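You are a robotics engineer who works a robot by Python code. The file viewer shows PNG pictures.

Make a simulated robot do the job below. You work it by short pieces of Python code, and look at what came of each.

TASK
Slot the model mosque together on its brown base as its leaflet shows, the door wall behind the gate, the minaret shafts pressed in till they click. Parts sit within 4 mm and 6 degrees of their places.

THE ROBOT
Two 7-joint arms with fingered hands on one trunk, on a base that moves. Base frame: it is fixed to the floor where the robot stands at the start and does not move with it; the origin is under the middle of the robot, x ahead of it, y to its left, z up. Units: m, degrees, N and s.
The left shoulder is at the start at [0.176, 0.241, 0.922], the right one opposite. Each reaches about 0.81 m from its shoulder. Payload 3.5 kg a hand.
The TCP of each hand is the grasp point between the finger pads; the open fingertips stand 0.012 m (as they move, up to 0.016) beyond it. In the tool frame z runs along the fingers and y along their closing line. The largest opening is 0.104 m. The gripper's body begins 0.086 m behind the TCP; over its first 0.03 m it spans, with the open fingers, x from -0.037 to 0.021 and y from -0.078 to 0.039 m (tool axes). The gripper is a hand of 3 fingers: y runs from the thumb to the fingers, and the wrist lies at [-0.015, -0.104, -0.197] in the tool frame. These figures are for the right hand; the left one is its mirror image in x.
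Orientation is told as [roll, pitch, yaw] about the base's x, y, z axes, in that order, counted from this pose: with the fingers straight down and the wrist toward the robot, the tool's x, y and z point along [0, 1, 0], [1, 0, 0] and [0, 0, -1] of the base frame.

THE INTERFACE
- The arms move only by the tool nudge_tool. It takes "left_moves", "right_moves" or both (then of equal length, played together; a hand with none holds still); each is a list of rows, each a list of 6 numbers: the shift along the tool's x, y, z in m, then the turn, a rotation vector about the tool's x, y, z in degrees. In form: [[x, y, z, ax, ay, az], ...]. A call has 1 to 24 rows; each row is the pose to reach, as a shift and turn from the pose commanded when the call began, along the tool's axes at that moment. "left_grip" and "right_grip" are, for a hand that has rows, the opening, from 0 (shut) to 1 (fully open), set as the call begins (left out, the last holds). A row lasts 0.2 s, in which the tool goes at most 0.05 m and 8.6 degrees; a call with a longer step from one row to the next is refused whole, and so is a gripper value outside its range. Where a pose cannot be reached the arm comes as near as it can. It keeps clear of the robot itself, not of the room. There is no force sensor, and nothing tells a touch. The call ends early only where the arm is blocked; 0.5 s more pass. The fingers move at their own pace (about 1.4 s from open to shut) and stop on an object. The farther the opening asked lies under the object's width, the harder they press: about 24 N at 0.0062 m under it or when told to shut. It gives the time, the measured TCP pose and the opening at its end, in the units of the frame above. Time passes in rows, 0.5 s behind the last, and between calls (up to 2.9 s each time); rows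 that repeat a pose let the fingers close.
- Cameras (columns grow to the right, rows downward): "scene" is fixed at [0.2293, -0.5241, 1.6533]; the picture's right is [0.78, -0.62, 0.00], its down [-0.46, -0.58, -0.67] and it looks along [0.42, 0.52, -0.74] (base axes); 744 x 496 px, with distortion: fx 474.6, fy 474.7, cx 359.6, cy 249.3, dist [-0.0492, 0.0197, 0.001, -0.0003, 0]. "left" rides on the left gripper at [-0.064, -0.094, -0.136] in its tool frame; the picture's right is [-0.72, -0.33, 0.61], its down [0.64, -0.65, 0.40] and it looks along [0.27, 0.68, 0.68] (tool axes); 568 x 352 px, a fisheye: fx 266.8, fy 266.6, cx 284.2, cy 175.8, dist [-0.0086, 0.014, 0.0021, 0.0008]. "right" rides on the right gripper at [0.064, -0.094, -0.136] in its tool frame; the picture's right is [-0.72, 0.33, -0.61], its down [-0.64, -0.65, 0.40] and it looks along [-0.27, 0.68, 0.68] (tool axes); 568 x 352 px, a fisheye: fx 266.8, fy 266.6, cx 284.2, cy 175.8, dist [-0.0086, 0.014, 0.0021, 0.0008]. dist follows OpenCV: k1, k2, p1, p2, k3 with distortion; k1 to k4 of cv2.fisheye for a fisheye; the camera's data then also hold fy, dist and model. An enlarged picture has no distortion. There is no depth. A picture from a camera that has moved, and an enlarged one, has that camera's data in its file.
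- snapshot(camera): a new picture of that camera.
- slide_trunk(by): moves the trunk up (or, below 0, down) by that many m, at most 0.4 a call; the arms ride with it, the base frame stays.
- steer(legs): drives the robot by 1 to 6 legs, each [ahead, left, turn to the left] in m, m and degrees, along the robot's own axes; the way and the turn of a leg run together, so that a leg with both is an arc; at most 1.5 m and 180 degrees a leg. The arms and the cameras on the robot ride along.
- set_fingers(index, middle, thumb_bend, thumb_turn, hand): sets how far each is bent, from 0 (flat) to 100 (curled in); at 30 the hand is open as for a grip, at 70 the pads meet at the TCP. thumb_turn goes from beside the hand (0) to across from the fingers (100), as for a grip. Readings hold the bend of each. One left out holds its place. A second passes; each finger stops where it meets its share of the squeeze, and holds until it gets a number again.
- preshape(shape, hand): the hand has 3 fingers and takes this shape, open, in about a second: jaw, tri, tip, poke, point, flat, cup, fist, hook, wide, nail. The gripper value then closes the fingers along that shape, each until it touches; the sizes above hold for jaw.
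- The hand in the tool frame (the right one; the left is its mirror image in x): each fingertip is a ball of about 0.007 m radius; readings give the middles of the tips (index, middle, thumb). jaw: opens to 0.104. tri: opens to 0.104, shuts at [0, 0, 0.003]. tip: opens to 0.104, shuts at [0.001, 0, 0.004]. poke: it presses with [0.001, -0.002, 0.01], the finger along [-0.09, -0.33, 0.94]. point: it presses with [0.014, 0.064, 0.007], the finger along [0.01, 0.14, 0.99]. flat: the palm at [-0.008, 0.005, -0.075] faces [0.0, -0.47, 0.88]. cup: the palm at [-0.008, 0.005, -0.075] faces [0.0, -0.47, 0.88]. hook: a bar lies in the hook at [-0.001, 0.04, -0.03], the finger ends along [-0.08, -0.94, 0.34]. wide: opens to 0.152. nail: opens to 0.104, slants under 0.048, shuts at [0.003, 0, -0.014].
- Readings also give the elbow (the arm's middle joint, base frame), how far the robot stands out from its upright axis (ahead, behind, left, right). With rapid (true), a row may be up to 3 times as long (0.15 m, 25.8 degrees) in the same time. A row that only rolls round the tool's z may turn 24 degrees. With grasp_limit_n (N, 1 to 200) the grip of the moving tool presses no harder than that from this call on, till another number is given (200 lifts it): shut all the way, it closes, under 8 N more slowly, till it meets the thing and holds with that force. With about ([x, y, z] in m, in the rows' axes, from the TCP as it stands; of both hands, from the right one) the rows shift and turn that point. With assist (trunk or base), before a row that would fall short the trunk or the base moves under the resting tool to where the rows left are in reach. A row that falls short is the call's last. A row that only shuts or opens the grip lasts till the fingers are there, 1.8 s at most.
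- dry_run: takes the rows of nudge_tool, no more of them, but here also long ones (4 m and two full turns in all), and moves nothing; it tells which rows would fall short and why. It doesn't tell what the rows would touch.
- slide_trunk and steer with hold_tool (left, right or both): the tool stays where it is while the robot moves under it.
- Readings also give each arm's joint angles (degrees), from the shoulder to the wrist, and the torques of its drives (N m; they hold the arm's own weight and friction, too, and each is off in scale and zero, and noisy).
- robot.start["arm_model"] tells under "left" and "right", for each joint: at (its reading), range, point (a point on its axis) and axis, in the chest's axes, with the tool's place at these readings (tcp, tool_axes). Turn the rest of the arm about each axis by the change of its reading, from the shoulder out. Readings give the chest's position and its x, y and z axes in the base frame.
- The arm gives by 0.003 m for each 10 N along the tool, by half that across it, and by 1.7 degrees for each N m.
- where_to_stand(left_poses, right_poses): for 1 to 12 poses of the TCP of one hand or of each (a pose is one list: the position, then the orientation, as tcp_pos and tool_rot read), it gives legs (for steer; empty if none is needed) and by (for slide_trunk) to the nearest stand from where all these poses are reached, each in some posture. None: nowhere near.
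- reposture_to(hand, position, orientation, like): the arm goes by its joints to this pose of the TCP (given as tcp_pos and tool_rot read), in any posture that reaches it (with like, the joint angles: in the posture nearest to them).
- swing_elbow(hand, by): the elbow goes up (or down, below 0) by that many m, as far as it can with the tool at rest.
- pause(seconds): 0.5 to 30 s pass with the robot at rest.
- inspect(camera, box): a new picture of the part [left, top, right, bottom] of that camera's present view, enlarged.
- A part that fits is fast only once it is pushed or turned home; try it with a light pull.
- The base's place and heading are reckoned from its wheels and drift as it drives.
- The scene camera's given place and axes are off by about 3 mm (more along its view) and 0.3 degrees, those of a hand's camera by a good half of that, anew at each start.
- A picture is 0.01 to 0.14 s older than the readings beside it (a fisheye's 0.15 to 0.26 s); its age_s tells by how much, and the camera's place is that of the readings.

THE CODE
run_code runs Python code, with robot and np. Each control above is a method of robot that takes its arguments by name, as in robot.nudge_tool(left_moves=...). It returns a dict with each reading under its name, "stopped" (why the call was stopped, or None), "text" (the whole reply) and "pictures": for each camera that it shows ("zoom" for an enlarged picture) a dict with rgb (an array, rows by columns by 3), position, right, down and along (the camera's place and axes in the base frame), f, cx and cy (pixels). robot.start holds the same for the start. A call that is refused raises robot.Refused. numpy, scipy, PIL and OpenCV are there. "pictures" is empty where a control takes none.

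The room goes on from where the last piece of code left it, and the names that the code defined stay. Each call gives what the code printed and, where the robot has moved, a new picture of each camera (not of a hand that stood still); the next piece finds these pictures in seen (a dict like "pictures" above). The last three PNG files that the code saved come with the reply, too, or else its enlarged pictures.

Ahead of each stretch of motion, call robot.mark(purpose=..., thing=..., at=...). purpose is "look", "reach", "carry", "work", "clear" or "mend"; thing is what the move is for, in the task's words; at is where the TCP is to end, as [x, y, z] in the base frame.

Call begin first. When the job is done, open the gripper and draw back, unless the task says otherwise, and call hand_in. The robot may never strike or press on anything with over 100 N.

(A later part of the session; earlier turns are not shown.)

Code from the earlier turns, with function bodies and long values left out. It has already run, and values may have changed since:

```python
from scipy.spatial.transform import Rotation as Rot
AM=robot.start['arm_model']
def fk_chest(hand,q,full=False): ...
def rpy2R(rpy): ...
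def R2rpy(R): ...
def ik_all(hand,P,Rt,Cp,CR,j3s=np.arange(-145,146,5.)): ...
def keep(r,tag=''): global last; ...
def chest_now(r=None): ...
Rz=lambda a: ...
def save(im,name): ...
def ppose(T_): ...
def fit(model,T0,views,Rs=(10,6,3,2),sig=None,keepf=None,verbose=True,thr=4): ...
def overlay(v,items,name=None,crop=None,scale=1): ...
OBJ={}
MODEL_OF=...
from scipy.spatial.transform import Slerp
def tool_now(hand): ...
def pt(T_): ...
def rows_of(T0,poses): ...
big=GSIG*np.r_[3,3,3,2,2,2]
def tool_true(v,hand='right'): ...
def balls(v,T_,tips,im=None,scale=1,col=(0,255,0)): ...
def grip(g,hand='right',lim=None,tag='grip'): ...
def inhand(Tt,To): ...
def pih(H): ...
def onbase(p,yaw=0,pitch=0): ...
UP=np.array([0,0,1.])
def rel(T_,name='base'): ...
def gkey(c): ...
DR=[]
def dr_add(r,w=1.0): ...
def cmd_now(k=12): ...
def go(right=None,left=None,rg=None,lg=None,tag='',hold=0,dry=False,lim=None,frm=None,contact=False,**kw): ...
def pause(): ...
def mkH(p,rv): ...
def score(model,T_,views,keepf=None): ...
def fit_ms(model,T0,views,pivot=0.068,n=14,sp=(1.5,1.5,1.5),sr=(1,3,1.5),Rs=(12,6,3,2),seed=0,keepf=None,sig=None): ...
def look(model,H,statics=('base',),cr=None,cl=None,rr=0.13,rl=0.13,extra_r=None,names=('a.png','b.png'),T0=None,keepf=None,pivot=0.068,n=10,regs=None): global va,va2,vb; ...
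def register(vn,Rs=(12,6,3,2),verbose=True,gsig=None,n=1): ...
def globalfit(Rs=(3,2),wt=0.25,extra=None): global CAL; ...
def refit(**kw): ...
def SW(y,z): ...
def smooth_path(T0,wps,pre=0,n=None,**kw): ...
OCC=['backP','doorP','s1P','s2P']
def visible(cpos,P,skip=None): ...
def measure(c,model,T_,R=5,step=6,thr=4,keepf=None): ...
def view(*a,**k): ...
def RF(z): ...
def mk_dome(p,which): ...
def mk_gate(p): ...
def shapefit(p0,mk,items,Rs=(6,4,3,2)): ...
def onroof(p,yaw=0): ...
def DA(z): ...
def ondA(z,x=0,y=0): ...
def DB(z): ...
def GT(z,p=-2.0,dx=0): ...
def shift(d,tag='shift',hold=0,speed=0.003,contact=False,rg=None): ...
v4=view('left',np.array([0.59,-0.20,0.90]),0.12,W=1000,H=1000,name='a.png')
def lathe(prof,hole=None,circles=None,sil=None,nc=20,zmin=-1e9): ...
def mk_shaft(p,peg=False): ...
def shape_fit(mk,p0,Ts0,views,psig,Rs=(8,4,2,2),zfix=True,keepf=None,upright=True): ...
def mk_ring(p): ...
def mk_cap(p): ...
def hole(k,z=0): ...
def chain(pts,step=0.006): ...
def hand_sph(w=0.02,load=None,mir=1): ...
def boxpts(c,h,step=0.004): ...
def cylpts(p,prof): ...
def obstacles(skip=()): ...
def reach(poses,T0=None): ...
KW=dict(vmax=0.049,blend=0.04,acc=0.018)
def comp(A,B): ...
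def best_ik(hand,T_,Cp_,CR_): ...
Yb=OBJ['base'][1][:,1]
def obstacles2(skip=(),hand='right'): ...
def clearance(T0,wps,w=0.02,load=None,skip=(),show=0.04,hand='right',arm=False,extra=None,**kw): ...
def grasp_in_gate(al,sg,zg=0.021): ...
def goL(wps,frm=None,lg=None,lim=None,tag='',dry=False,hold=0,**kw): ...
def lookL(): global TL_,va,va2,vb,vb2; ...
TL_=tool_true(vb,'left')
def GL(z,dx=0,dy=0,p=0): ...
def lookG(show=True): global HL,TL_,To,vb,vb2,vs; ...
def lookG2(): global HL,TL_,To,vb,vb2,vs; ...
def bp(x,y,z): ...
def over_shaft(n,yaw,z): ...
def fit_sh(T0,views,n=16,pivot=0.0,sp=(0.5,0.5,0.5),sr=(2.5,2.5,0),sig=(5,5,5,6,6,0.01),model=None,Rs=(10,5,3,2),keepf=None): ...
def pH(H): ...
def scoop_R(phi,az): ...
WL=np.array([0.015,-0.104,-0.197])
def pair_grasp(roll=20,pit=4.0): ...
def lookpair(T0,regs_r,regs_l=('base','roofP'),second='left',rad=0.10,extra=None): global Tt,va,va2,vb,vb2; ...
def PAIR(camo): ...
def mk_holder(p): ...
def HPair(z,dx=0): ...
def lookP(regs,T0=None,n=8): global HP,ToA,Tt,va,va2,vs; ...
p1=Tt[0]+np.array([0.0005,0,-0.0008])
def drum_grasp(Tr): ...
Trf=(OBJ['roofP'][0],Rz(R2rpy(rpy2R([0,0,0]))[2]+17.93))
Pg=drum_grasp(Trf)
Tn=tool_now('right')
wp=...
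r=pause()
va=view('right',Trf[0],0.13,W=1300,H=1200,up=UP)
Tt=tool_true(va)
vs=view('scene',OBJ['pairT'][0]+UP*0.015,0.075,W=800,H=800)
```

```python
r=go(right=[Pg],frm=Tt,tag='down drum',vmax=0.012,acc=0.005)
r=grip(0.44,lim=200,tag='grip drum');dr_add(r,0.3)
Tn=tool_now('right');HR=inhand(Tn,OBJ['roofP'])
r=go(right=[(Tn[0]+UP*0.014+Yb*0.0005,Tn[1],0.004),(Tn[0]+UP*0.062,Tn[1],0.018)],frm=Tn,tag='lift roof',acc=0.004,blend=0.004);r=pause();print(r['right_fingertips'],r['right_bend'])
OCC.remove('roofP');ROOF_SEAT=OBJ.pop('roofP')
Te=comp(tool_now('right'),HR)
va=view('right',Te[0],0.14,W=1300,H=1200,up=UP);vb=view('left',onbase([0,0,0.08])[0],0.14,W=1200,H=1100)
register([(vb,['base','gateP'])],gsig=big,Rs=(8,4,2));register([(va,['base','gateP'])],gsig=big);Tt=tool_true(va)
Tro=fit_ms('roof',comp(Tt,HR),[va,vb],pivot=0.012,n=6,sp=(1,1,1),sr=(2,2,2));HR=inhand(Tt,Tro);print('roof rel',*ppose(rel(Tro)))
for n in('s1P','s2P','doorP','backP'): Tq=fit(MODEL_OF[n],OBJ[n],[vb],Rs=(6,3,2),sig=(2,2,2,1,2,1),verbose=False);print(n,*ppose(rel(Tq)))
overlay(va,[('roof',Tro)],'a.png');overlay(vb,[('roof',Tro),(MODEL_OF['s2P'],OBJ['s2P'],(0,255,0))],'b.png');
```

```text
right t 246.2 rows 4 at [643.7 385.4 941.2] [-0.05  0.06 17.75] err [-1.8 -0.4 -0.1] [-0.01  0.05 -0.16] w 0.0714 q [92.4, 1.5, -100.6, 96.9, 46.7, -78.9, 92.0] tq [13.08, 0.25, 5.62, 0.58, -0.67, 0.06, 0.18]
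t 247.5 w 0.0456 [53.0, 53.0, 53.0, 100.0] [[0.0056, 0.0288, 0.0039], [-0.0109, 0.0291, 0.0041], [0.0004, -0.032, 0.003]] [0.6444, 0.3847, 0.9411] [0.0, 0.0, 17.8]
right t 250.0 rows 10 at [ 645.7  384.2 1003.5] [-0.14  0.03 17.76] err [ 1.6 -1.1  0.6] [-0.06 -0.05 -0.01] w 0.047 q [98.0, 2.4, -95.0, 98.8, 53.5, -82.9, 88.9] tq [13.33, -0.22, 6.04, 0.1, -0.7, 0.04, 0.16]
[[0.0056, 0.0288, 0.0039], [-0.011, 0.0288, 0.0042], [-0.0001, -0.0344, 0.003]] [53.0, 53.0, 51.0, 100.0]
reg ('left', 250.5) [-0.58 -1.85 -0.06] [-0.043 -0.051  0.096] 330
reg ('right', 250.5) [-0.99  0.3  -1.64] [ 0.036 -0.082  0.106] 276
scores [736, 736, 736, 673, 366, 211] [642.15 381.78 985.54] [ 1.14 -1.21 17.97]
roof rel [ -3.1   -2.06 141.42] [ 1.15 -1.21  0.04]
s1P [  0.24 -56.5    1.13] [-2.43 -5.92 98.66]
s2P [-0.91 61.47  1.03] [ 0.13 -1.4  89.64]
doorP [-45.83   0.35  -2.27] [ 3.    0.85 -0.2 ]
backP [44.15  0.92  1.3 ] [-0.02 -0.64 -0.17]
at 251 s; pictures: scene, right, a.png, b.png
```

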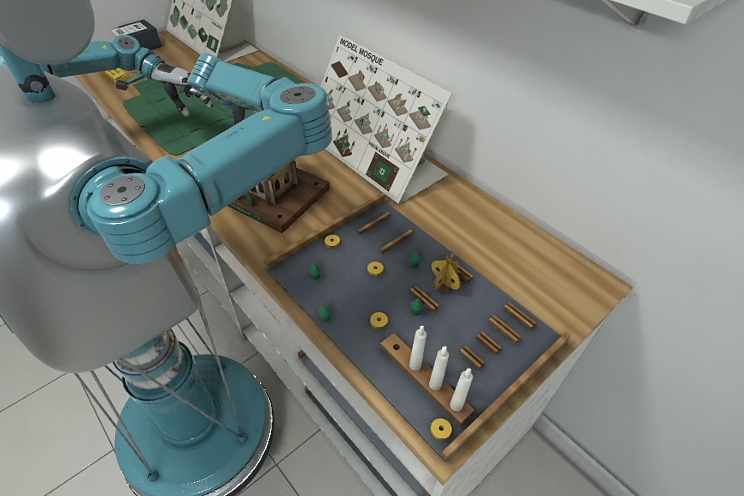

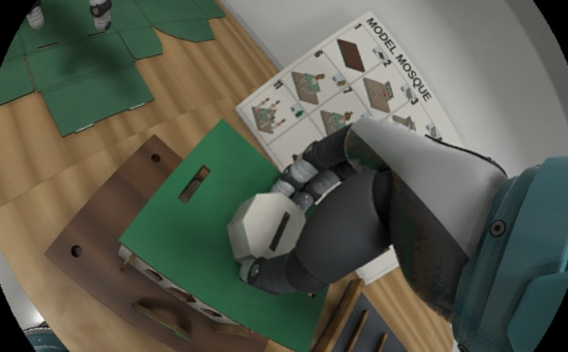

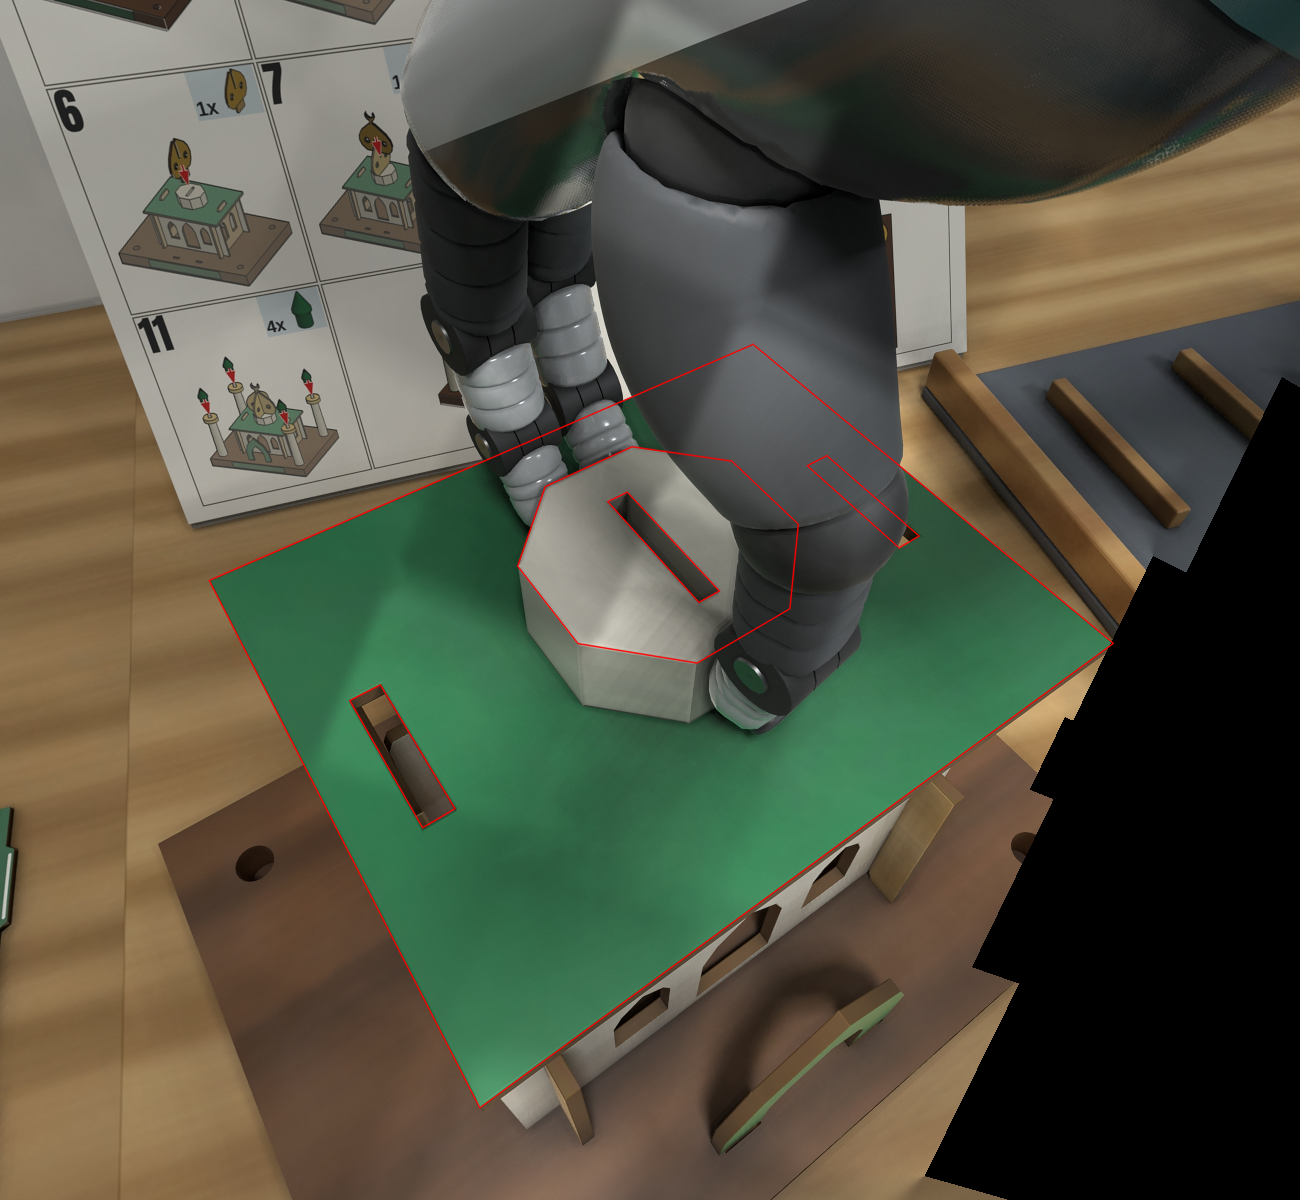

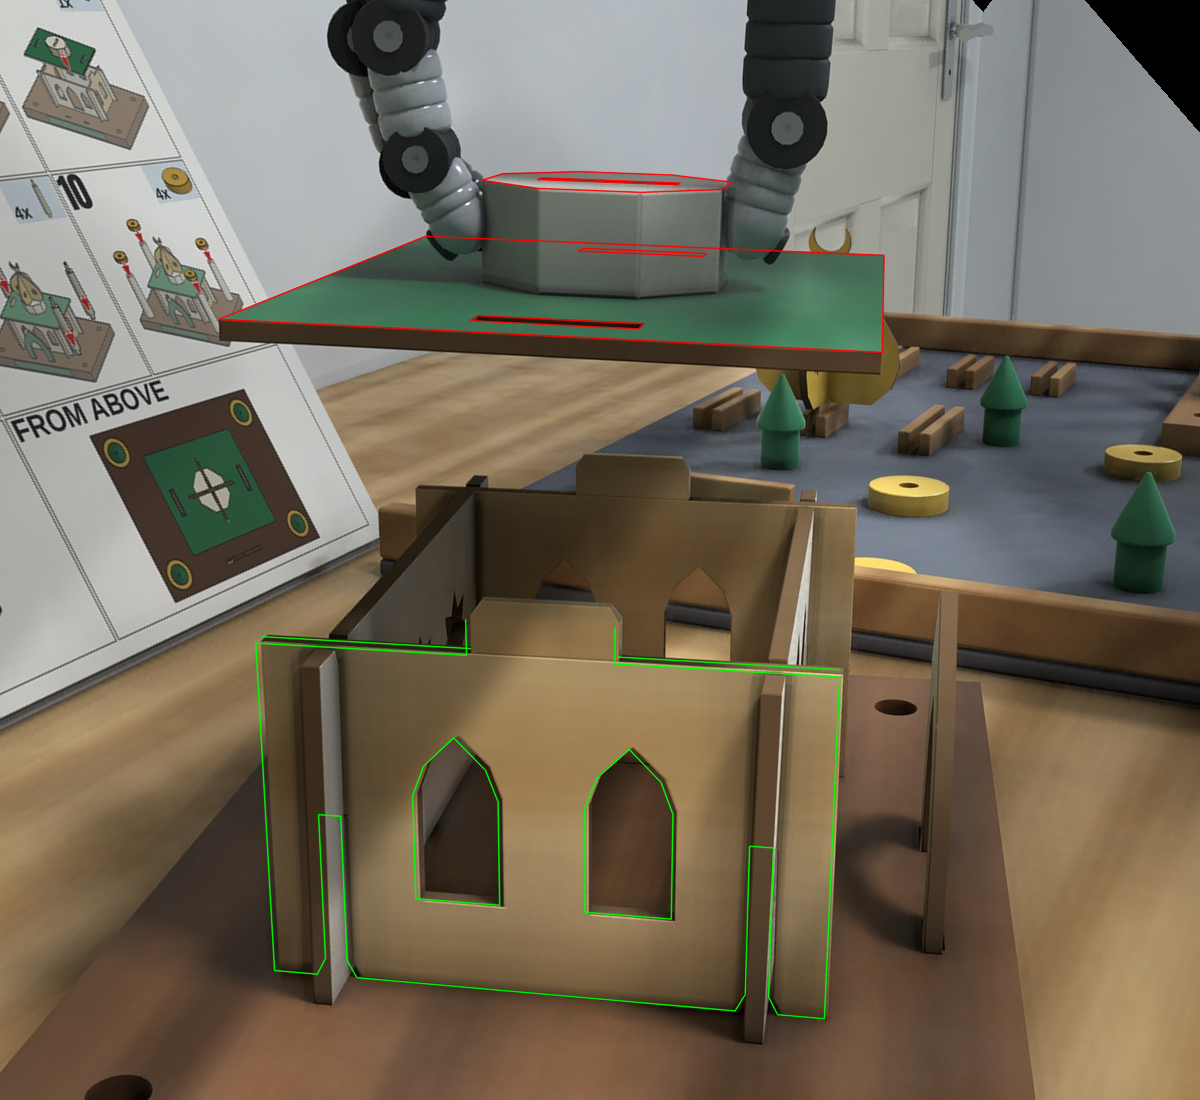

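```python
def edge_grasp(pit=5):
    zt=np.array([0,-1.,0]);yt=np.array([0,0,-1.]);Rt=np.c_[np.cross(yt,zt),yt,zt]
    Rt=Rt@Rot.from_rotvec([np.radians(-pit),0,0]).as_matrix()
    return np.array([0,0.060,-0.002])-Rt@np.array([0.0025,-0.0008,0.0034]),Rt
GE=edge_grasp();print('plate dir in tool',GE[1].T@np.array([0,-1,0]))
Pe=comp(Tro,GE);print(pt(Pe));Tl=tool_now('left')
pre=(Pe[0]+Tro[1][:,1]*0.040,Pe[1]);sl=Slerp([0,1],Rot.from_matrix([Tl[1],Pe[1]]))
wpL=[(Pe[0]+Tro[1][:,1]*0.13+UP*0.005,sl(0.8).as_matrix()),(pre[0],pre[1],0.025)]
KL=dict(vmax=0.045,blend=0.03,acc=0.014)
d=robot.dry_run(left_moves=rows_of(Tl,smooth_path(Tl,wpL,**KL)+[Pe]))['text'];print(d)
if d.startswith('every'):
    r=keep(robot.preshape(shape='jaw',hand='left'),'preshape L')
    r=goL(wpL,lg=0.24,tag='L to roof edge',**KL);r=pause();print(r['left_fingertips'])
    def lookRoof():
        global va,vb,Tt,TL_,Tro,HR
        va=view('right',Tro[0]+Tro[1][:,1]*0.03,0.14,W=1300,H=1200,up=UP);register([(va,['base','gateP'])],gsig=big);Tt=tool_true(va)
        Tro=fit_ms('roof',comp(Tt,HR),[va],pivot=0.012,n=4,sp=(1,1,1),sr=(1,1,1));HR=inhand(Tt,Tro);OBJ['roofH']=Tro;MODEL_OF['roofH']='roof';print('roof rel',*ppose(rel(Tro)))
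        vb=view('left',Tro[0]+Tro[1][:,1]*0.02,0.13,W=1300,H=1200,up=UP);register([(vb,['roofH','base'])],gsig=big,n=4);TL_=tool_true(vb,'left')
        tips=np.array(last['left_fingertips'])
        for t in tips: print(np.round(Tro[1].T@(TL_[0]+TL_[1]@t-Tro[0])*1000,1))
        save(balls(va,TL_,tips,overlay(va,[('roof',Tro)])),'a.png');save(balls(vb,TL_,tips,overlay(vb,[('roof',Tro)])),'b.png')
    lookRoof()
```

```text
plate dir in tool [ 0.     -0.0872  0.9962]
(array([625. , 443. , 984.4]), array([-11.14,  83.74,  96.9 ]))
Traceback (most recent call last):
  File "code152", line 11, in <module>
    d=robot.dry_run(left_moves=rows_of(Tl,smooth_path(Tl,wpL,**KL)+[Pe]))['text'];print(d)
      ~~~~~~~~~~~~~^^^^^^^^^^^^^^^^^^^^^^^^^^^^^^^^^^^^^^^^^^^^^^^^^^^^^^
Refused: the rows must be a list of 1 to 24 entries
at 251 s; pictures: none, as the robot has not moved
```

```python
Cp,CR=chest_now();print(last['left_joint angles'])
def list_ik(hand,T_,Cp_,CR_,j3s=np.arange(-140,141,20.)):
    s=ik_all(hand,T_[0],T_[1],Cp_,CR_,j3s=j3s);s=[x for x in s if x[0][1]<147]
    for x in sorted(s,key=lambda x:(x[0][5]>0,x[0][2])): print('  ',np.round(x[0]).astype(int),round(x[1]),np.round(x[2],2))
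print('handover');list_ik('left',Pe,Cp,CR)
# lowest trunk, robot at origin heading 0
CpL=np.array([0.168,0,0.9055]);CRL=Rot.from_euler('y',27.5,degrees=True).as_matrix();SL=CpL+CRL@np.array(AM['left']['point'][1]);print('low shoulder',SL)
for az,phi,off in((0,25,(0.05,0.05)),(60,42,(0.01,0.02)),(60,70,(0.01,0.02)),(60,105,(0.01,0.02))):
    R_=scoop_R(phi,az);wz=0.325 if phi<60 else 0.36;P=np.r_[SL[:2]+off,wz]-R_@WL
    print(az,phi,P);list_ik('left',(P,R_),CpL,CRL,j3s=np.arange(-140,141,35.))
```

```text
[16.5, 76.2, -20.3, 93.3, -40.9, 51.8, 99.8]
handover
   [ 118   60 -140  115  143  -23  107] 7 [0.37 0.76 1.26]
   [ 103   65 -120  115  124  -30  122] 27 [0.35 0.77 1.22]
   [  87   68 -100  115  114  -37  128] 29 [0.34 0.77 1.19]
   [ 70  68 -80 115 107 -43 132] 29 [0.33 0.77 1.16]
   [ 54  65 -60 115 101 -50 134] 29 [0.32 0.77 1.13]
   [ 38  60 -40 115  95 -60 136] 29 [0.31 0.75 1.09]
   [ 27  47 -20 115  86 -75 136] 29 [0.3  0.71 1.03]
   [ 22  24   0 115  72 -99 131] 16 [0.31 0.62 0.96]
   [-62 120  40 115 143 -23 107] 4 [0.37 0.76 1.26]
   [ 118   60 -140  115  -37   23  -73] 7 [0.37 0.76 1.26]
   [ 103   65 -120  115  -56   30  -58] 27 [0.35 0.77 1.22]
   [  87   68 -100  115  -66   37  -52] 29 [0.34 0.77 1.19]
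   [ 70  68 -80 115 -73  43 -48] 29 [0.33 0.77 1.16]
   [ 54  65 -60 115 -79  50 -46] 29 [0.32 0.77 1.13]
   [ 38  60 -40 115 -85  60 -44] 29 [0.31 0.75 1.09]
   [ 27  47 -20 115 -94  75 -44] 29 [0.3  0.71 1.03]
   [  22   24    0  115 -108   99  -49] 16 [0.31 0.62 0.96]
   [ -50  133   20  115   11   19 -116] 14 [0.4  0.72 1.31]
   [-62 120  40 115 -37  23 -73] 4 [0.37 0.76 1.26]
low shoulder [0.1857 0.2405 0.8963]
0 25 [0.2247 0.3055 0.1025]
   [  44   14 -140   30   93   -8 -135] 7 [0.25 0.3  0.61]
   [  36   19 -105   30   67  -17 -142] 28 [0.22 0.31 0.6 ]
   [  28   19  -70   30   48  -24 -155] 17 [0.2  0.31 0.6 ]
   [  21   13  -35   30   29  -30 -171] 1 [0.17 0.29 0.6 ]
   [ 18   5   0  30   9 -33 172] 0 [0.16 0.27 0.6 ]
   [ 21  -3  35  30 -11 -33 154] 18 [0.17 0.24 0.59]
   [ 28  -9  70  30 -30 -30 137] 14 [0.2  0.22 0.59]
   [ 36  -9 105  30 -49 -24 121] 14 [0.22 0.22 0.6 ]
   [ 44  -4 140  30 -70 -16 107] 7 [0.25 0.24 0.6 ]
   [  44   14 -140   30  -87    8   45] 7 [0.25 0.3  0.61]
   [  36   19 -105   30 -113   17   38] 28 [0.22 0.31 0.6 ]
   [  28   19  -70   30 -132   24   25] 28 [0.2  0.31 0.6 ]
   [  21   13  -35   30 -151   30    9] 13 [0.17 0.29 0.6 ]
   [ 28  -9  70  30 150  30 -43] 14 [0.2  0.22 0.59]
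   [ 36  -9 105  30 131  24 -59] 14 [0.22 0.22 0.6 ]
   [ 44  -4 140  30 110  16 -73] 7 [0.25 0.24 0.6 ]
60 42 [0.21   0.3152 0.109 ]
   [  41   13 -140   34    2  -21   16] 7 [0.23 0.29 0.6 ]
   [  33   18 -105   34   -3  -20  -13] 32 [0.21 0.31 0.6 ]
   [ 23  18 -70  34  -6 -20 -43] 32 [0.17 0.31 0.6 ]
   [ 15  12 -35  34  -9 -18 -75] 32 [0.14 0.29 0.6 ]
   [  12    2    0   34   -8  -17 -112] 25 [0.13 0.25 0.6 ]
   [  15   -8   35   34   -4  -15 -152] 15 [0.14 0.22 0.6 ]
   [ 23 -14  70  34   2 -15 167] 5 [0.17 0.2  0.6 ]
   [ 33 -14 105  34   7 -16 128] 9 [0.21 0.19 0.6 ]
   [ 41  -9 140  34   9 -18  92] 7 [0.23 0.21 0.6 ]
60 70 [0.2575 0.3975 0.1949]
   [  49   21 -140   58    9  -60    9] 7 [0.27 0.33 0.62]
   [  35   29 -105   58  -10  -60  -10] 42 [0.22 0.36 0.62]
   [ 19  28 -70  58 -27 -55 -27] 51 [0.16 0.36 0.62]
   [  6  19 -35  58 -45 -45 -44] 42 [0.1  0.32 0.62]
   [  1   2   0  58 -64 -30 -62] 25 [0.08 0.25 0.61]
   [  6 -14  35  58 -84 -11 -77] 9 [0.1  0.18 0.61]
   [ 49 -16 140  58  56 -37  55] 7 [0.27 0.17 0.61]
   [ 19  28 -70  58 153  55 153] 11 [0.16 0.36 0.62]
   [  6  19 -35  58 135  45 136] 29 [0.1  0.32 0.62]
   [  1   2   0  58 116  30 118] 25 [0.08 0.25 0.61]
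   [  6 -14  35  58  96  11 103] 9 [0.1  0.18 0.61]
   [  49  -16  140   58 -124   37 -125] 7 [0.27 0.17 0.61]
60 105 [0.2914 0.4561 0.3105]
   [  49   21 -140   57   14  -95    8] 7 [0.27 0.33 0.62]
   [  35   29 -105   57  -15  -94   -8] 21 [0.22 0.36 0.62]
   [ 19  28 -70  57 -42 -87 -21] 28 [0.16 0.36 0.62]
   [  6  19 -35  57 -70 -73 -31] 42 [0.1  0.32 0.62]
   [   1    2    0   57 -103  -55  -32] 25 [0.08 0.25 0.61]
   [   6  -14   35   57 -146  -39  -17] 9 [0.1  0.18 0.61]
   [ 49 -16 140  57  88 -63  33] 7 [0.27 0.17 0.61]
   [ 19  28 -70  57 138  87 159] 13 [0.16 0.36 0.62]
   [  6  19 -35  57 110  73 149] 23 [0.1  0.32 0.62]
   [  1   2   0  57  77  55 148] 24 [0.08 0.25 0.61]
   [  6 -14  35  57  34  39 163] 9 [0.1  0.18 0.61]
   [  49  -16  140   57  -92   63 -147] 7 [0.27 0.17 0.61]
at 251 s; pictures: none, as the robot has not moved
```

```python
Tl=tool_now('left');print('angle',np.degrees(Rot.from_matrix(Tl[1].T@Pe[1]).magnitude()))
wpL=[(Pe[0]+Tro[1][:,1]*0.10+UP*0.002,Pe[1])];KL=dict(vmax=0.045,wmax=8.3,blend=0.03,acc=0.02)
pth=smooth_path(Tl,wpL,**KL);S=hand_sph(0.1,mir=-1);print(len(pth),'lowest',min(((P+S[:,:3]@R_.T)[:,2]-S[:,3]).min() for P,R_ in pth),'min Yb',min((((P+S[:,:3]@R_.T)-OBJ['base'][0])@Yb-S[:,3]).min() for P,R_ in pth))
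d=robot.dry_run(left_moves=rows_of(Tl,pth+[Pe]))['text'] if len(pth)<24 else robot.dry_run(left_moves=rows_of(Tl,pth))['text'];print(d)
def lookRoof():
    global va,vb,Tt,TL_,Tro,HR
    va=view('right',Tro[0]+Tro[1][:,1]*0.03,0.14,W=1300,H=1200,up=UP);register([(va,['base','gateP'])],gsig=big);Tt=tool_true(va)
    Tro=fit_ms('roof',comp(Tt,HR),[va],pivot=0.012,n=4,sp=(1,1,1),sr=(1,1,1));HR=inhand(Tt,Tro);OBJ['roofH']=Tro;MODEL_OF['roofH']='roof';print('roof rel',*ppose(rel(Tro)))
    vb=view('left',Tro[0]+Tro[1][:,1]*0.02,0.13,W=1300,H=1200,up=UP);register([(vb,['roofH','base'])],gsig=big,n=4);TL_=tool_true(vb,'left')
    tips=np.array(last['left_fingertips'])
    for t in tips: print(np.round(Tro[1].T@(TL_[0]+TL_[1]@t-Tro[0])*1000,1))
    save(balls(va,TL_,tips,overlay(va,[('roof',Tro)])),'a.png');save(balls(vb,TL_,tips,overlay(vb,[('roof',Tro)])),'b.png')
if d.startswith('every'):
    r=keep(robot.preshape(shape='jaw',hand='left'),'preshape L')
    r=goL(wpL,lg=0.24,tag='L roll',**KL)
    r=goL([(Pe[0]+Tro[1][:,1]*0.036,Pe[1])],tag='L to edge',vmax=0.02,acc=0.008);r=pause();print(r['left_fingertips']);lookRoof()
```

```text
angle 168.23653227148313
23 lowest 0.9098453151719763 min Yb 0.14531838939723016
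left hand would fall short: row 11, 12, 13, 14, 15, 16, 17, 18, 19, 20, 21, 22, 23, 24 (row 11: joint 3, 7 at its end (1 is at the shoulder); short by 0.004 m and 5.0 degrees; another posture of the arm reaches the last pose; with assist the robot looks for a place from which the rows are in reach)
left fingertips at the last pose, as now bent (base frame): [[0.633, 0.446, 0.938], [0.6, 0.495, 0.992], [0.625, 0.434, 1.035]]
at 251 s; pictures: scene
```

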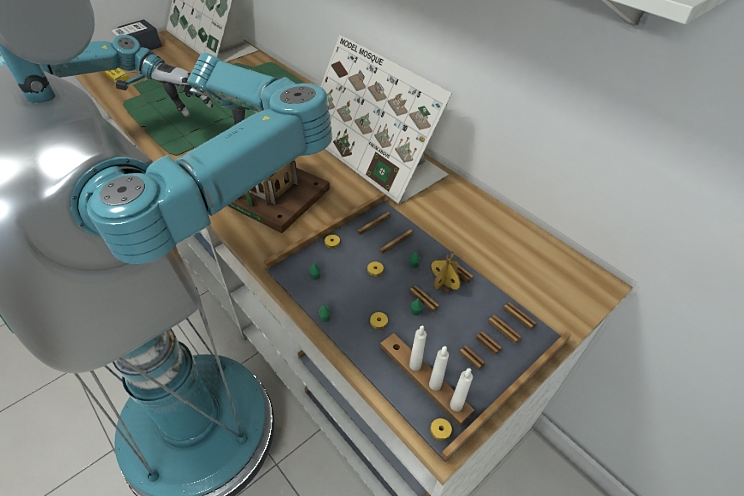

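```python
tgt=(Pe[0]+Tro[1][:,1]*0.10+UP*0.002,Pe[1]);Cp,CR=chest_now()
sol=[x for x in ik_all('left',*tgt,Cp,CR,j3s=np.array([-40.])) if x[0][5]>0 and x[0][1]<110][0][0];q0=np.array(last['left_joint angles']);print(sol)
def jcheck(hand,q0,q1,S,n=15):
    Cp,CR=chest_now();o=[]
    for t in np.linspace(0,1,n):
        P,R_=fk_chest(hand,q0+(q1-q0)*t);P=Cp+CR@P;R_=CR@R_;o.append((P,R_,P+S[:,:3]@R_.T))
    return o
S=hand_sph(0.1,mir=-1);o=jcheck('left',q0,sol,S)
print('lowest',min((Q[:,2]-S[:,3]).min() for P,R_,Q in o),'min Yb',min(((Q-OBJ['base'][0])@Yb-S[:,3]).min() for P,R_,Q in o),'max x',max((Q[:,0]+S[:,3]).max() for P,R_,Q in o));print([np.round(P,2).tolist() for P,_,_ in o[::2]])
save(v4['rgb'][:20,:20],'a.png')
```

```text
[ 33.8951  77.4245 -40.     110.2774 -63.0543  55.8496 -66.4433]
lowest 0.9111870610135064 min Yb 0.14529698696186982 max x 0.6714798688120431
[[0.61, 0.65, 0.96], [0.61, 0.64, 0.96], [0.62, 0.64, 0.96], [0.63, 0.62, 0.96], [0.63, 0.61, 0.97], [0.63, 0.58, 0.98], [0.61, 0.56, 0.99], [0.59, 0.54, 0.99]]
at 251 s; pictures: a.png
```

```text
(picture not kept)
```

```python
def repost(hand,T_,like):
    r=keep(robot.reposture_to(hand=hand,position=[float(x) for x in T_[0]],orientation=[float(x) for x in R2rpy(T_[1])],like=[float(x) for x in like]),'reposture')
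    Tn=tool_now(hand);print('t',r['clock'],r['stopped'],'err',np.round((Tn[0]-T_[0])*1000,1),round(np.degrees(Rot.from_matrix(Tn[1].T@T_[1]).magnitude()),2),r[hand+'_joint angles'])
    if hand=='right': DR.clear();dr_add(r)
    return r
r=repost('left',tgt,sol)
r=keep(robot.preshape(shape='jaw',hand='left'),'preshape L')
r=goL([(Pe[0]+Tro[1][:,1]*0.036,Pe[1])],lg=0.24,tag='L to edge',vmax=0.016,acc=0.006);r=pause();print(r['left_fingertips']);lookRoof()
```

```text
t 253.9 None err [ 0.  -0.7  0.4] 0.17 [33.8, 77.8, -39.7, 110.8, -63.1, 55.6, -65.9]
left t 256.5 rows 6 stopped None at [613.  476.6 987. ] [-9.57 83.77 98.24] err [-0.8 -0.6  1.9] [-0.05  0.17 -0.22] w 0.0263 q [39.6, 68.0, -43.2, 114.4, -76.0, 56.0, -51.6] tq [7.54, 7.11, 5.55, 1.95, 0.4, -0.59, -0.12] elbow [0.2883, 0.7725, 1.1222]
[[-0.006, 0.0186, 0.0034], [0.0107, 0.0192, 0.0047], [-0.0004, -0.0196, 0.0027]]
reg ('right', 257.0) [-0.88  0.48 -1.67] [ 0.027 -0.052  0.1  ] 258
scores [387, 387, 387, 387] [641.47 381.77 985.55] [ 1.02 -1.6  17.93]
roof rel [ -3.75  -1.86 141.42] [ 1.03 -1.61 -0.  ]
reg ('left', 257.0) [-1.41 -0.62 -0.85] [ 0.047 -0.176  0.031] 462
[  6.9  97.4 -20.4]
[ -9.8  96.2 -21. ]
[ 1.6 94.7 17.8]
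at 257 s; pictures: scene, left, a.png, b.png
```

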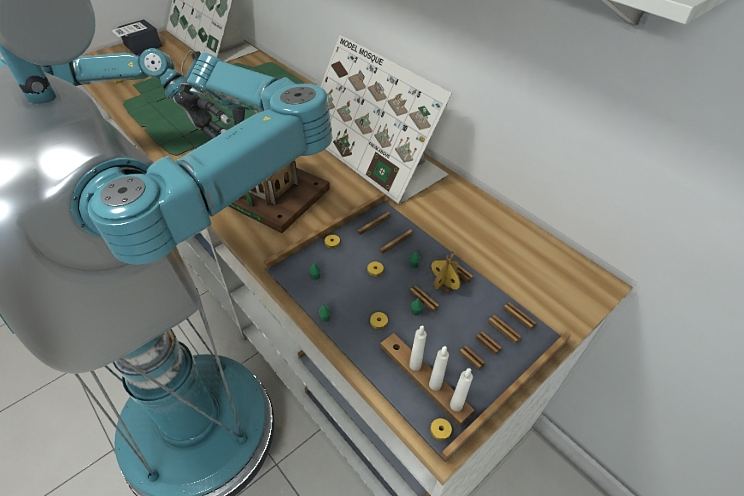

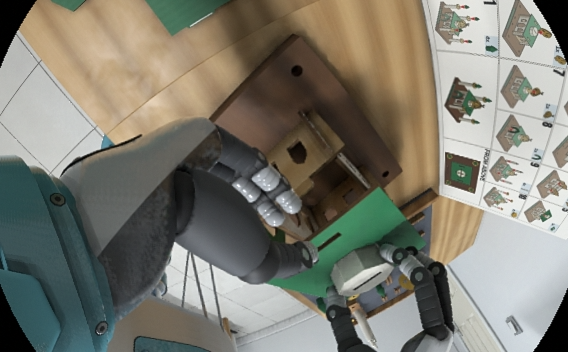

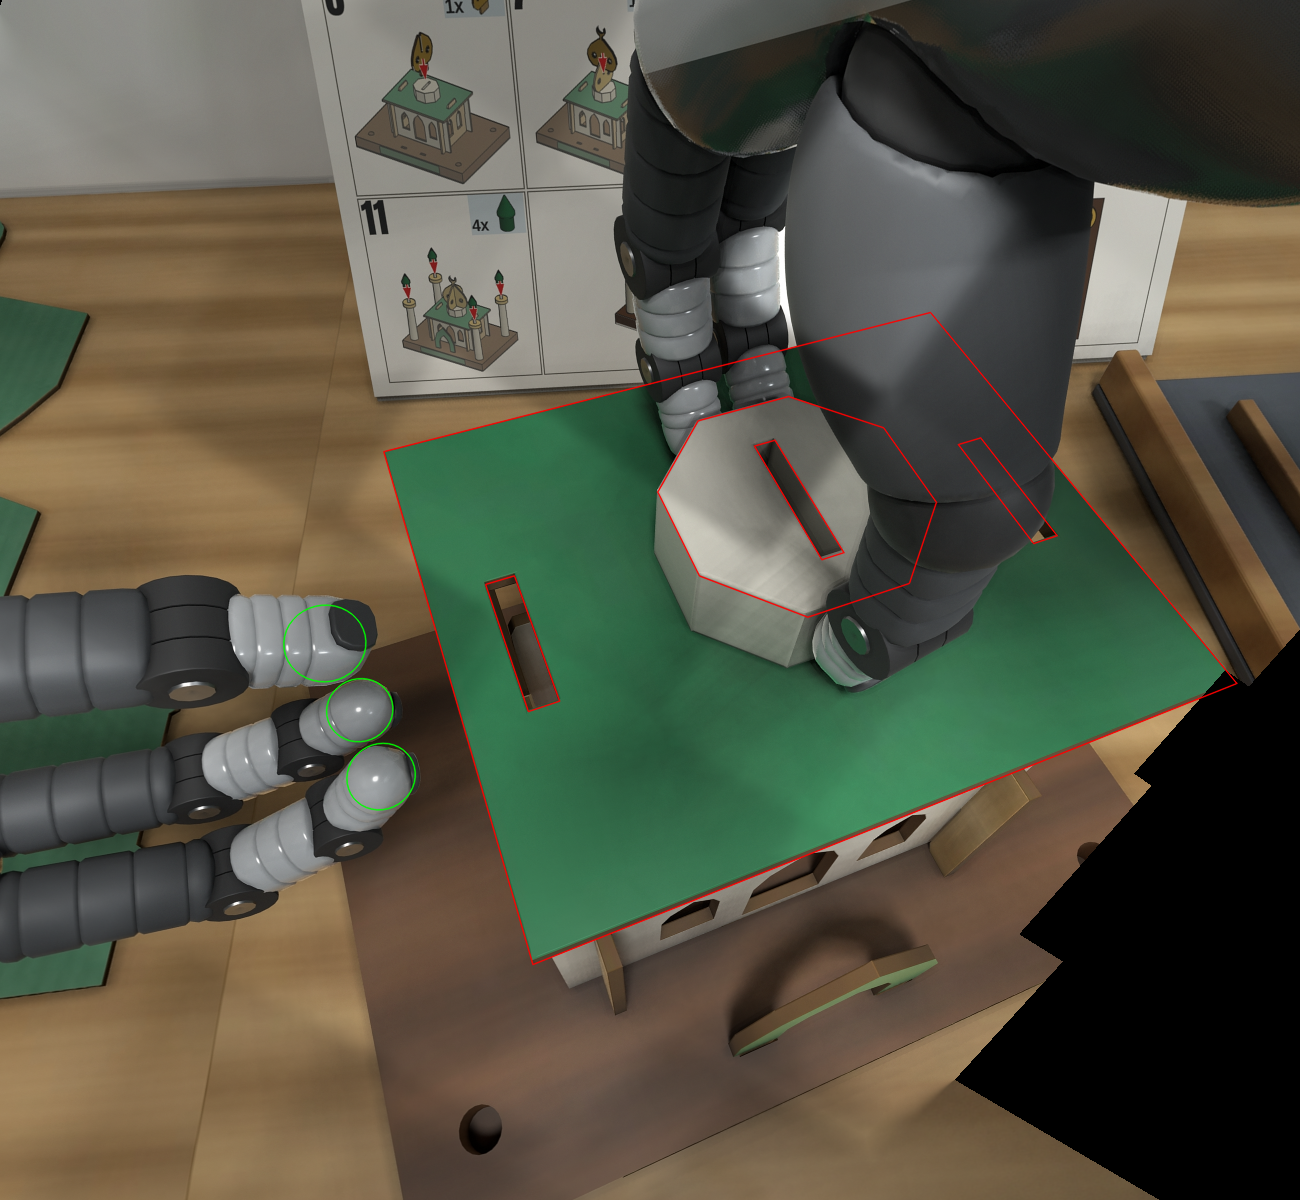

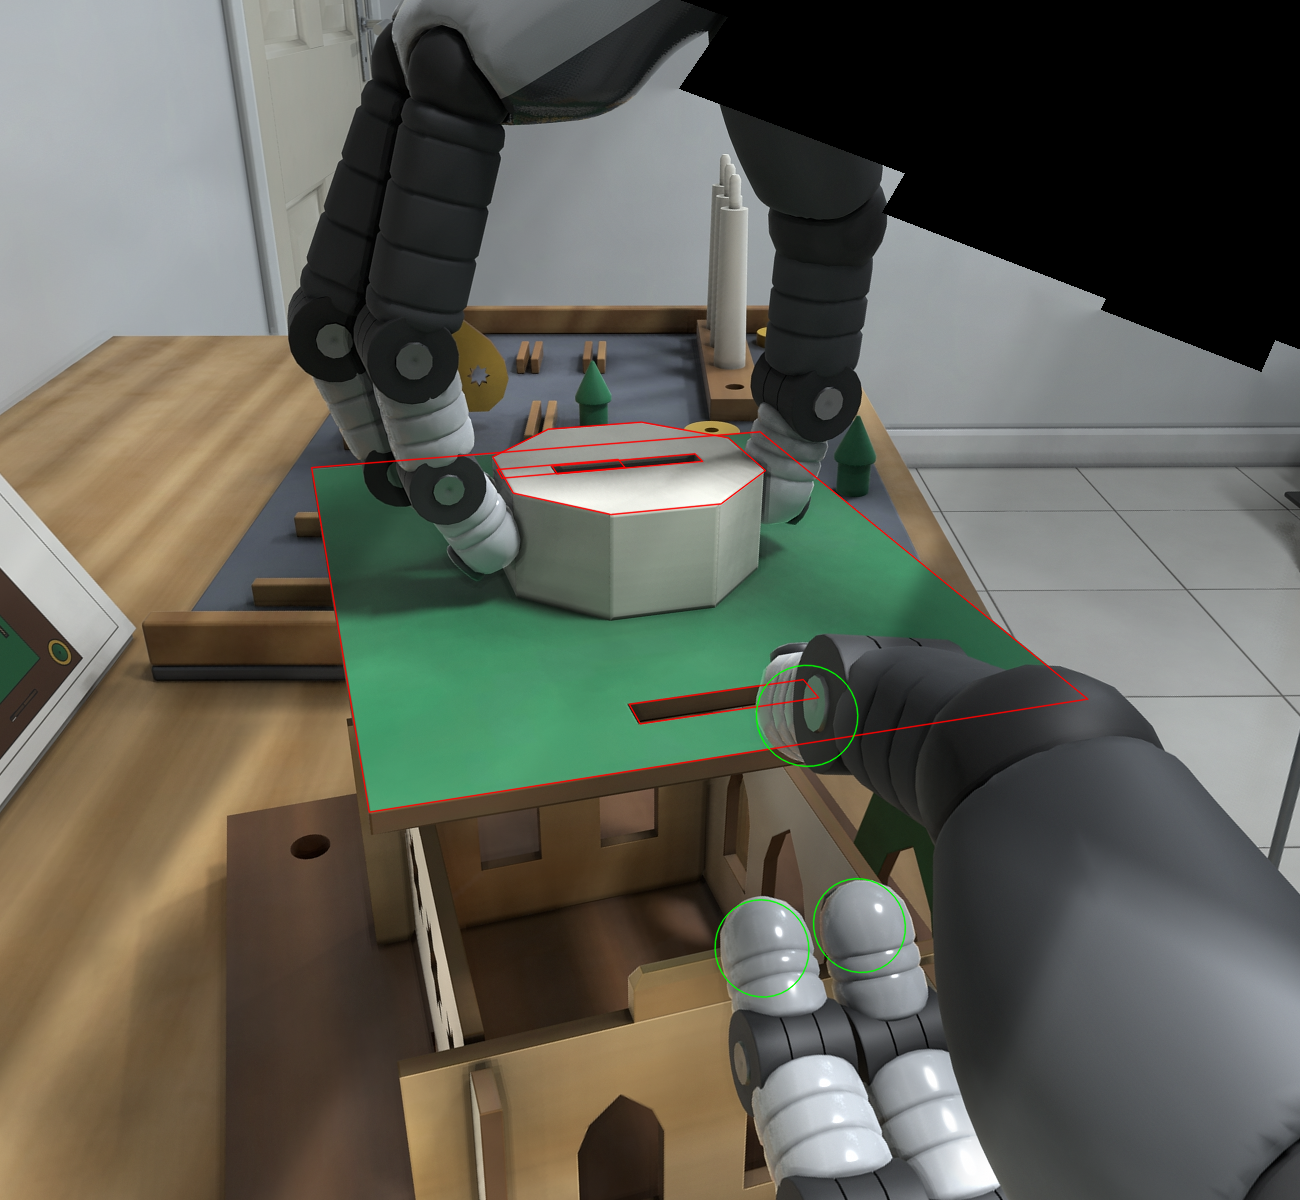

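```python
Pe=comp(Tro,GE)
r=goL([Pe],frm=TL_,lg=0.15,tag='L at slot',vmax=0.011,acc=0.004);r=pause();lookRoof()
```

```text
left t 258.4 rows 5 stopped None at [625.  444.2 983.1] [-16.3   83.7   91.96] err [-0.3  0.7 -2.1] [ 0.13 -0.32  0.27] w 0.0167 q [42.3, 62.5, -45.7, 115.3, -83.3, 55.7, -44.6] tq [7.88, 5.39, 5.56, 1.81, 0.24, -0.67, -0.13] elbow [0.3085, 0.7573, 1.103]
reg ('right', 258.9) [-0.97  0.41 -1.68] [ 0.04  -0.074  0.104] 253
scores [354, 354, 354, 354] [641.43 381.75 985.58] [ 0.98 -1.65 17.94]
roof rel [ -3.79  -1.88 141.45] [ 0.98 -1.66  0.  ]
reg ('left', 258.9) [-1.09 -0.08  0.71] [ 0.011 -0.212 -0.021] 441
[  9.3  62.5 -18.8]
[ -8.1  63.5 -18.3]
[ 2.9 61.2 13. ]
at 259 s; pictures: scene, left, a.png, b.png
```

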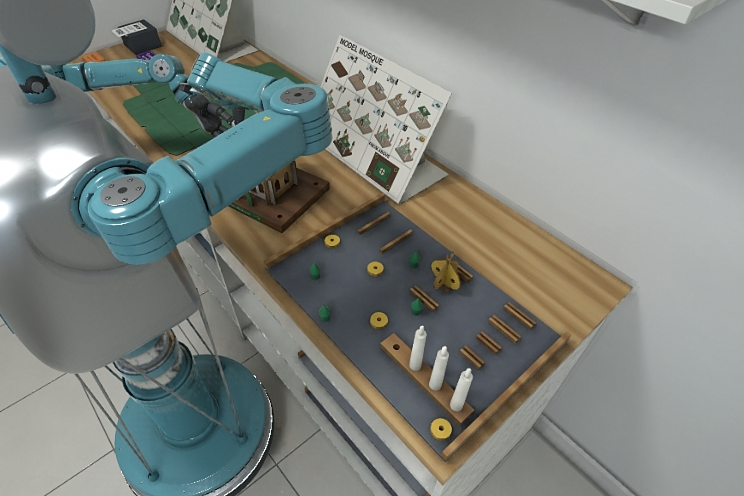

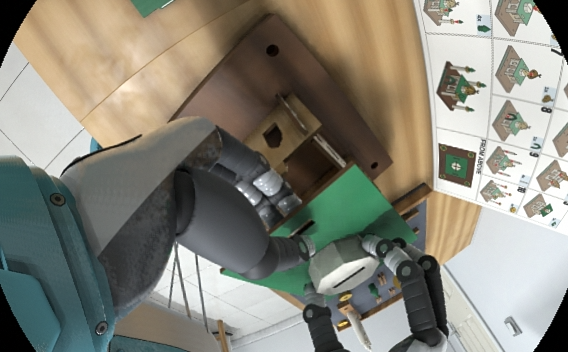

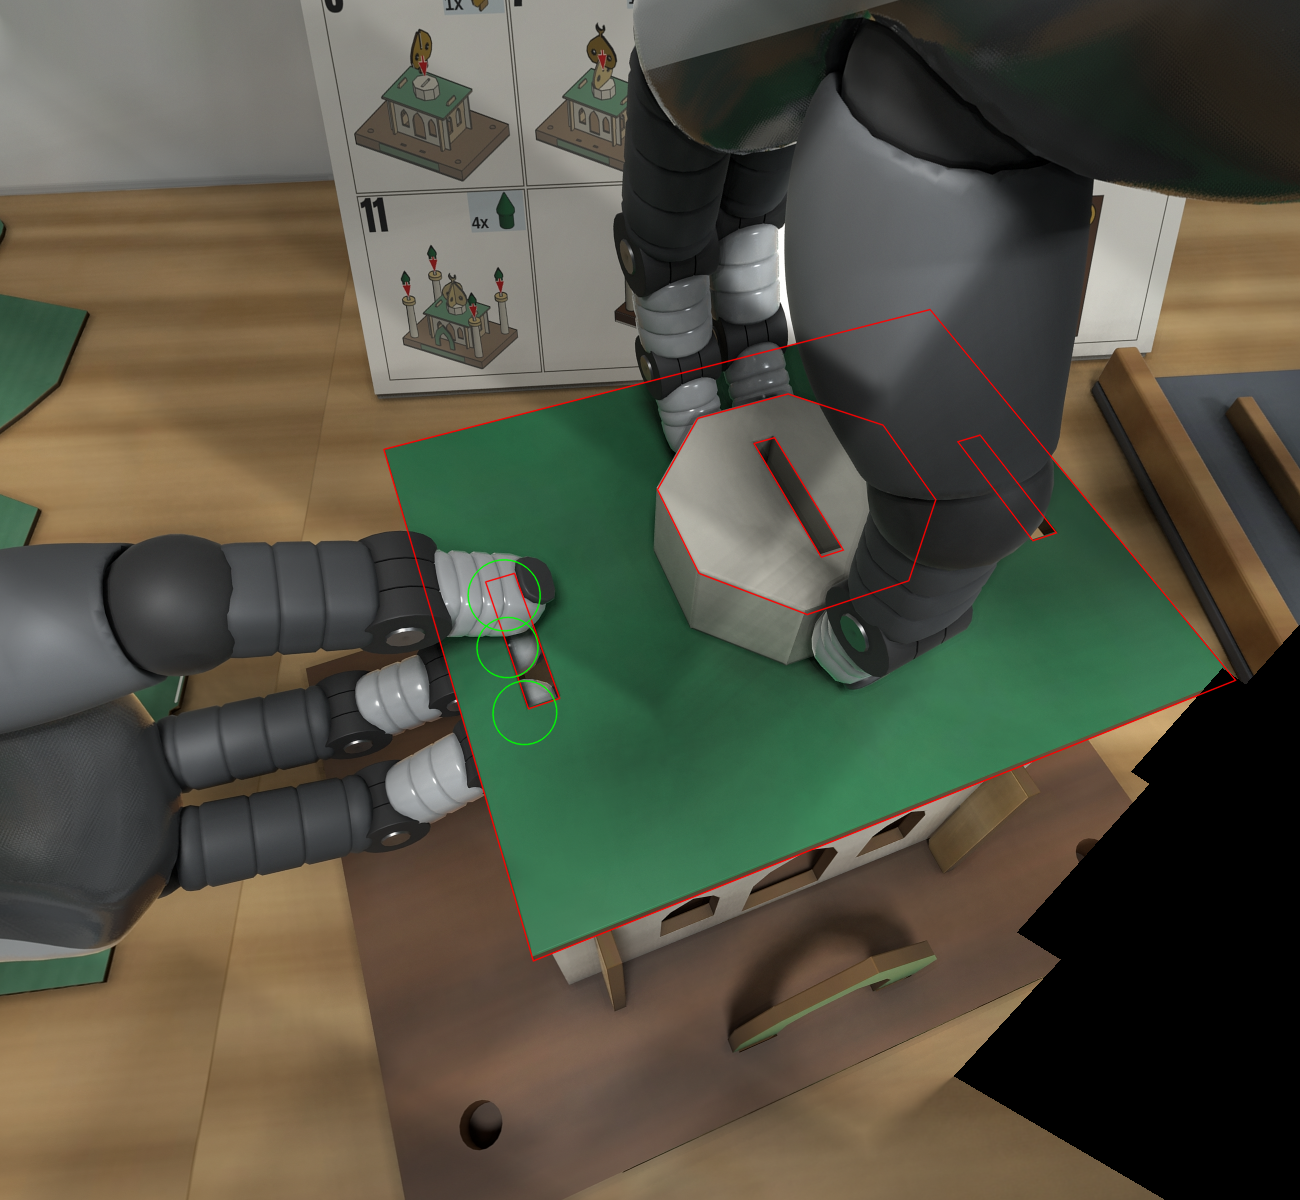

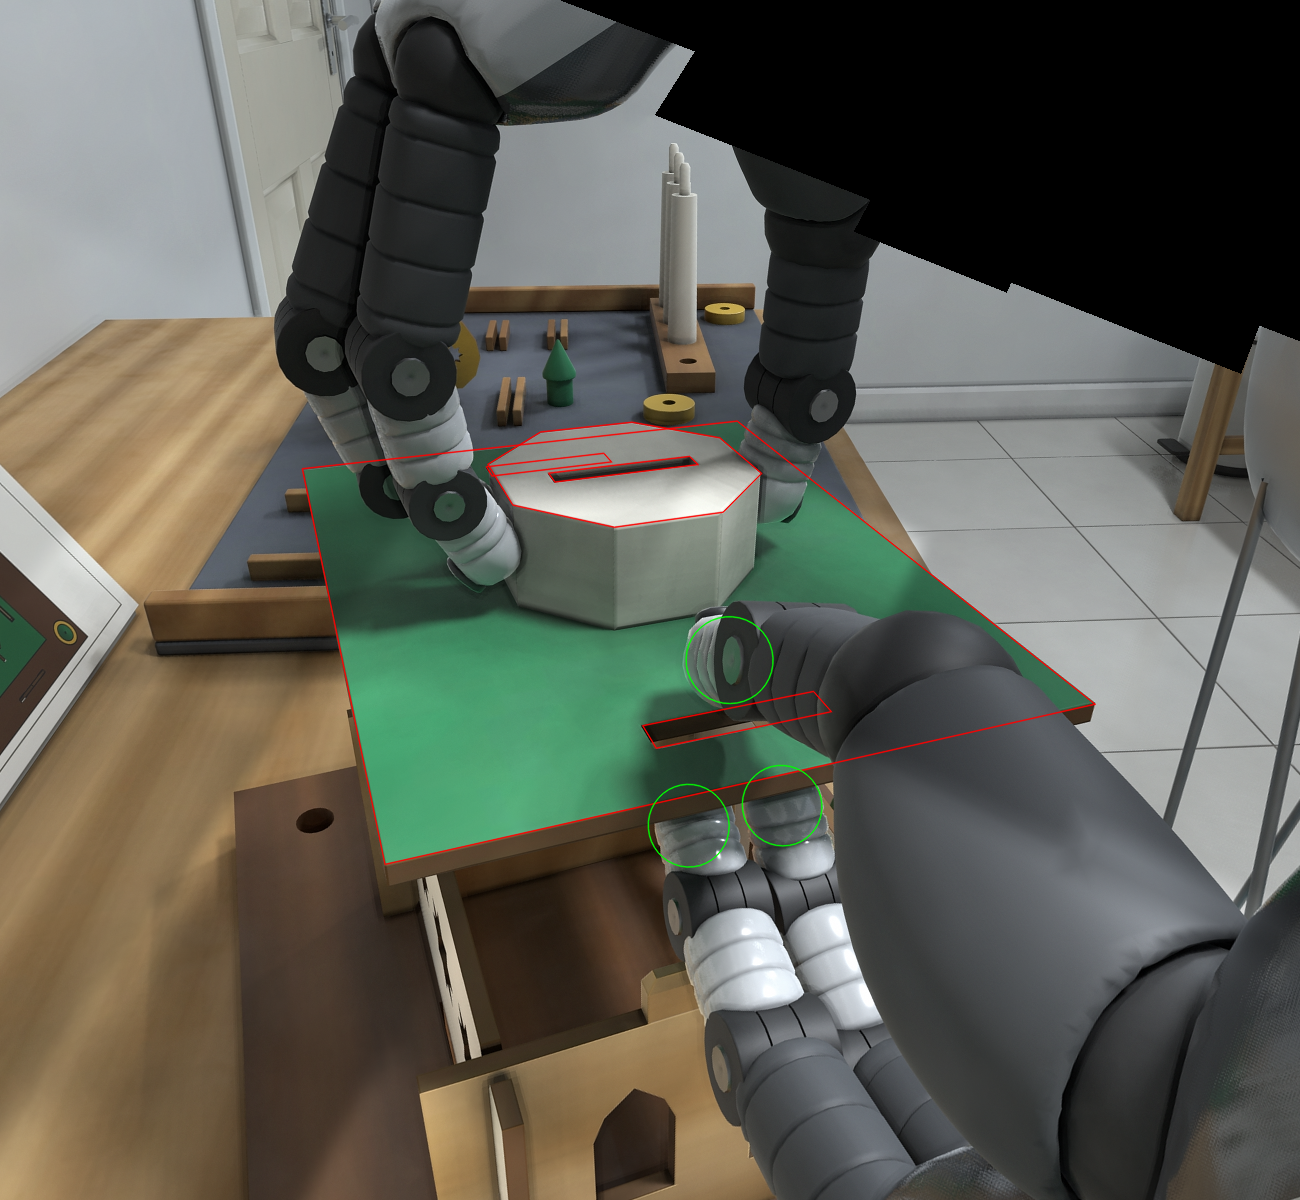

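```python
import inspect as _i
lookRoof()
s=robot.snapshot(camera='scene');save(s['pictures']['scene']['rgb'],'s.png')
print(GE)
```

```text
reg ('right', 258.9) [-0.93  0.44 -1.71] [ 0.036 -0.067  0.096] 254
scores [353, 353, 353, 353] [641.44 381.76 985.53] [ 0.98 -1.64 17.93]
roof rel [ -3.78  -1.87 141.4 ] [ 0.98 -1.65 -0.  ]
reg ('left', 258.9) [-1.03 -0.08  0.64] [ 0.013 -0.199 -0.027] 445
[  9.3  62.5 -18.8]
[ -8.1  63.4 -18.3]
[ 2.9 61.1 13. ]
(array([ 0.0025,  0.0635, -0.0025]), array([[-1.    ,  0.    ,  0.    ],
       [ 0.    ,  0.0872, -0.9962],
       [ 0.    , -0.9962, -0.0872]]))
at 259 s; pictures: a.png, b.png, s.png
```

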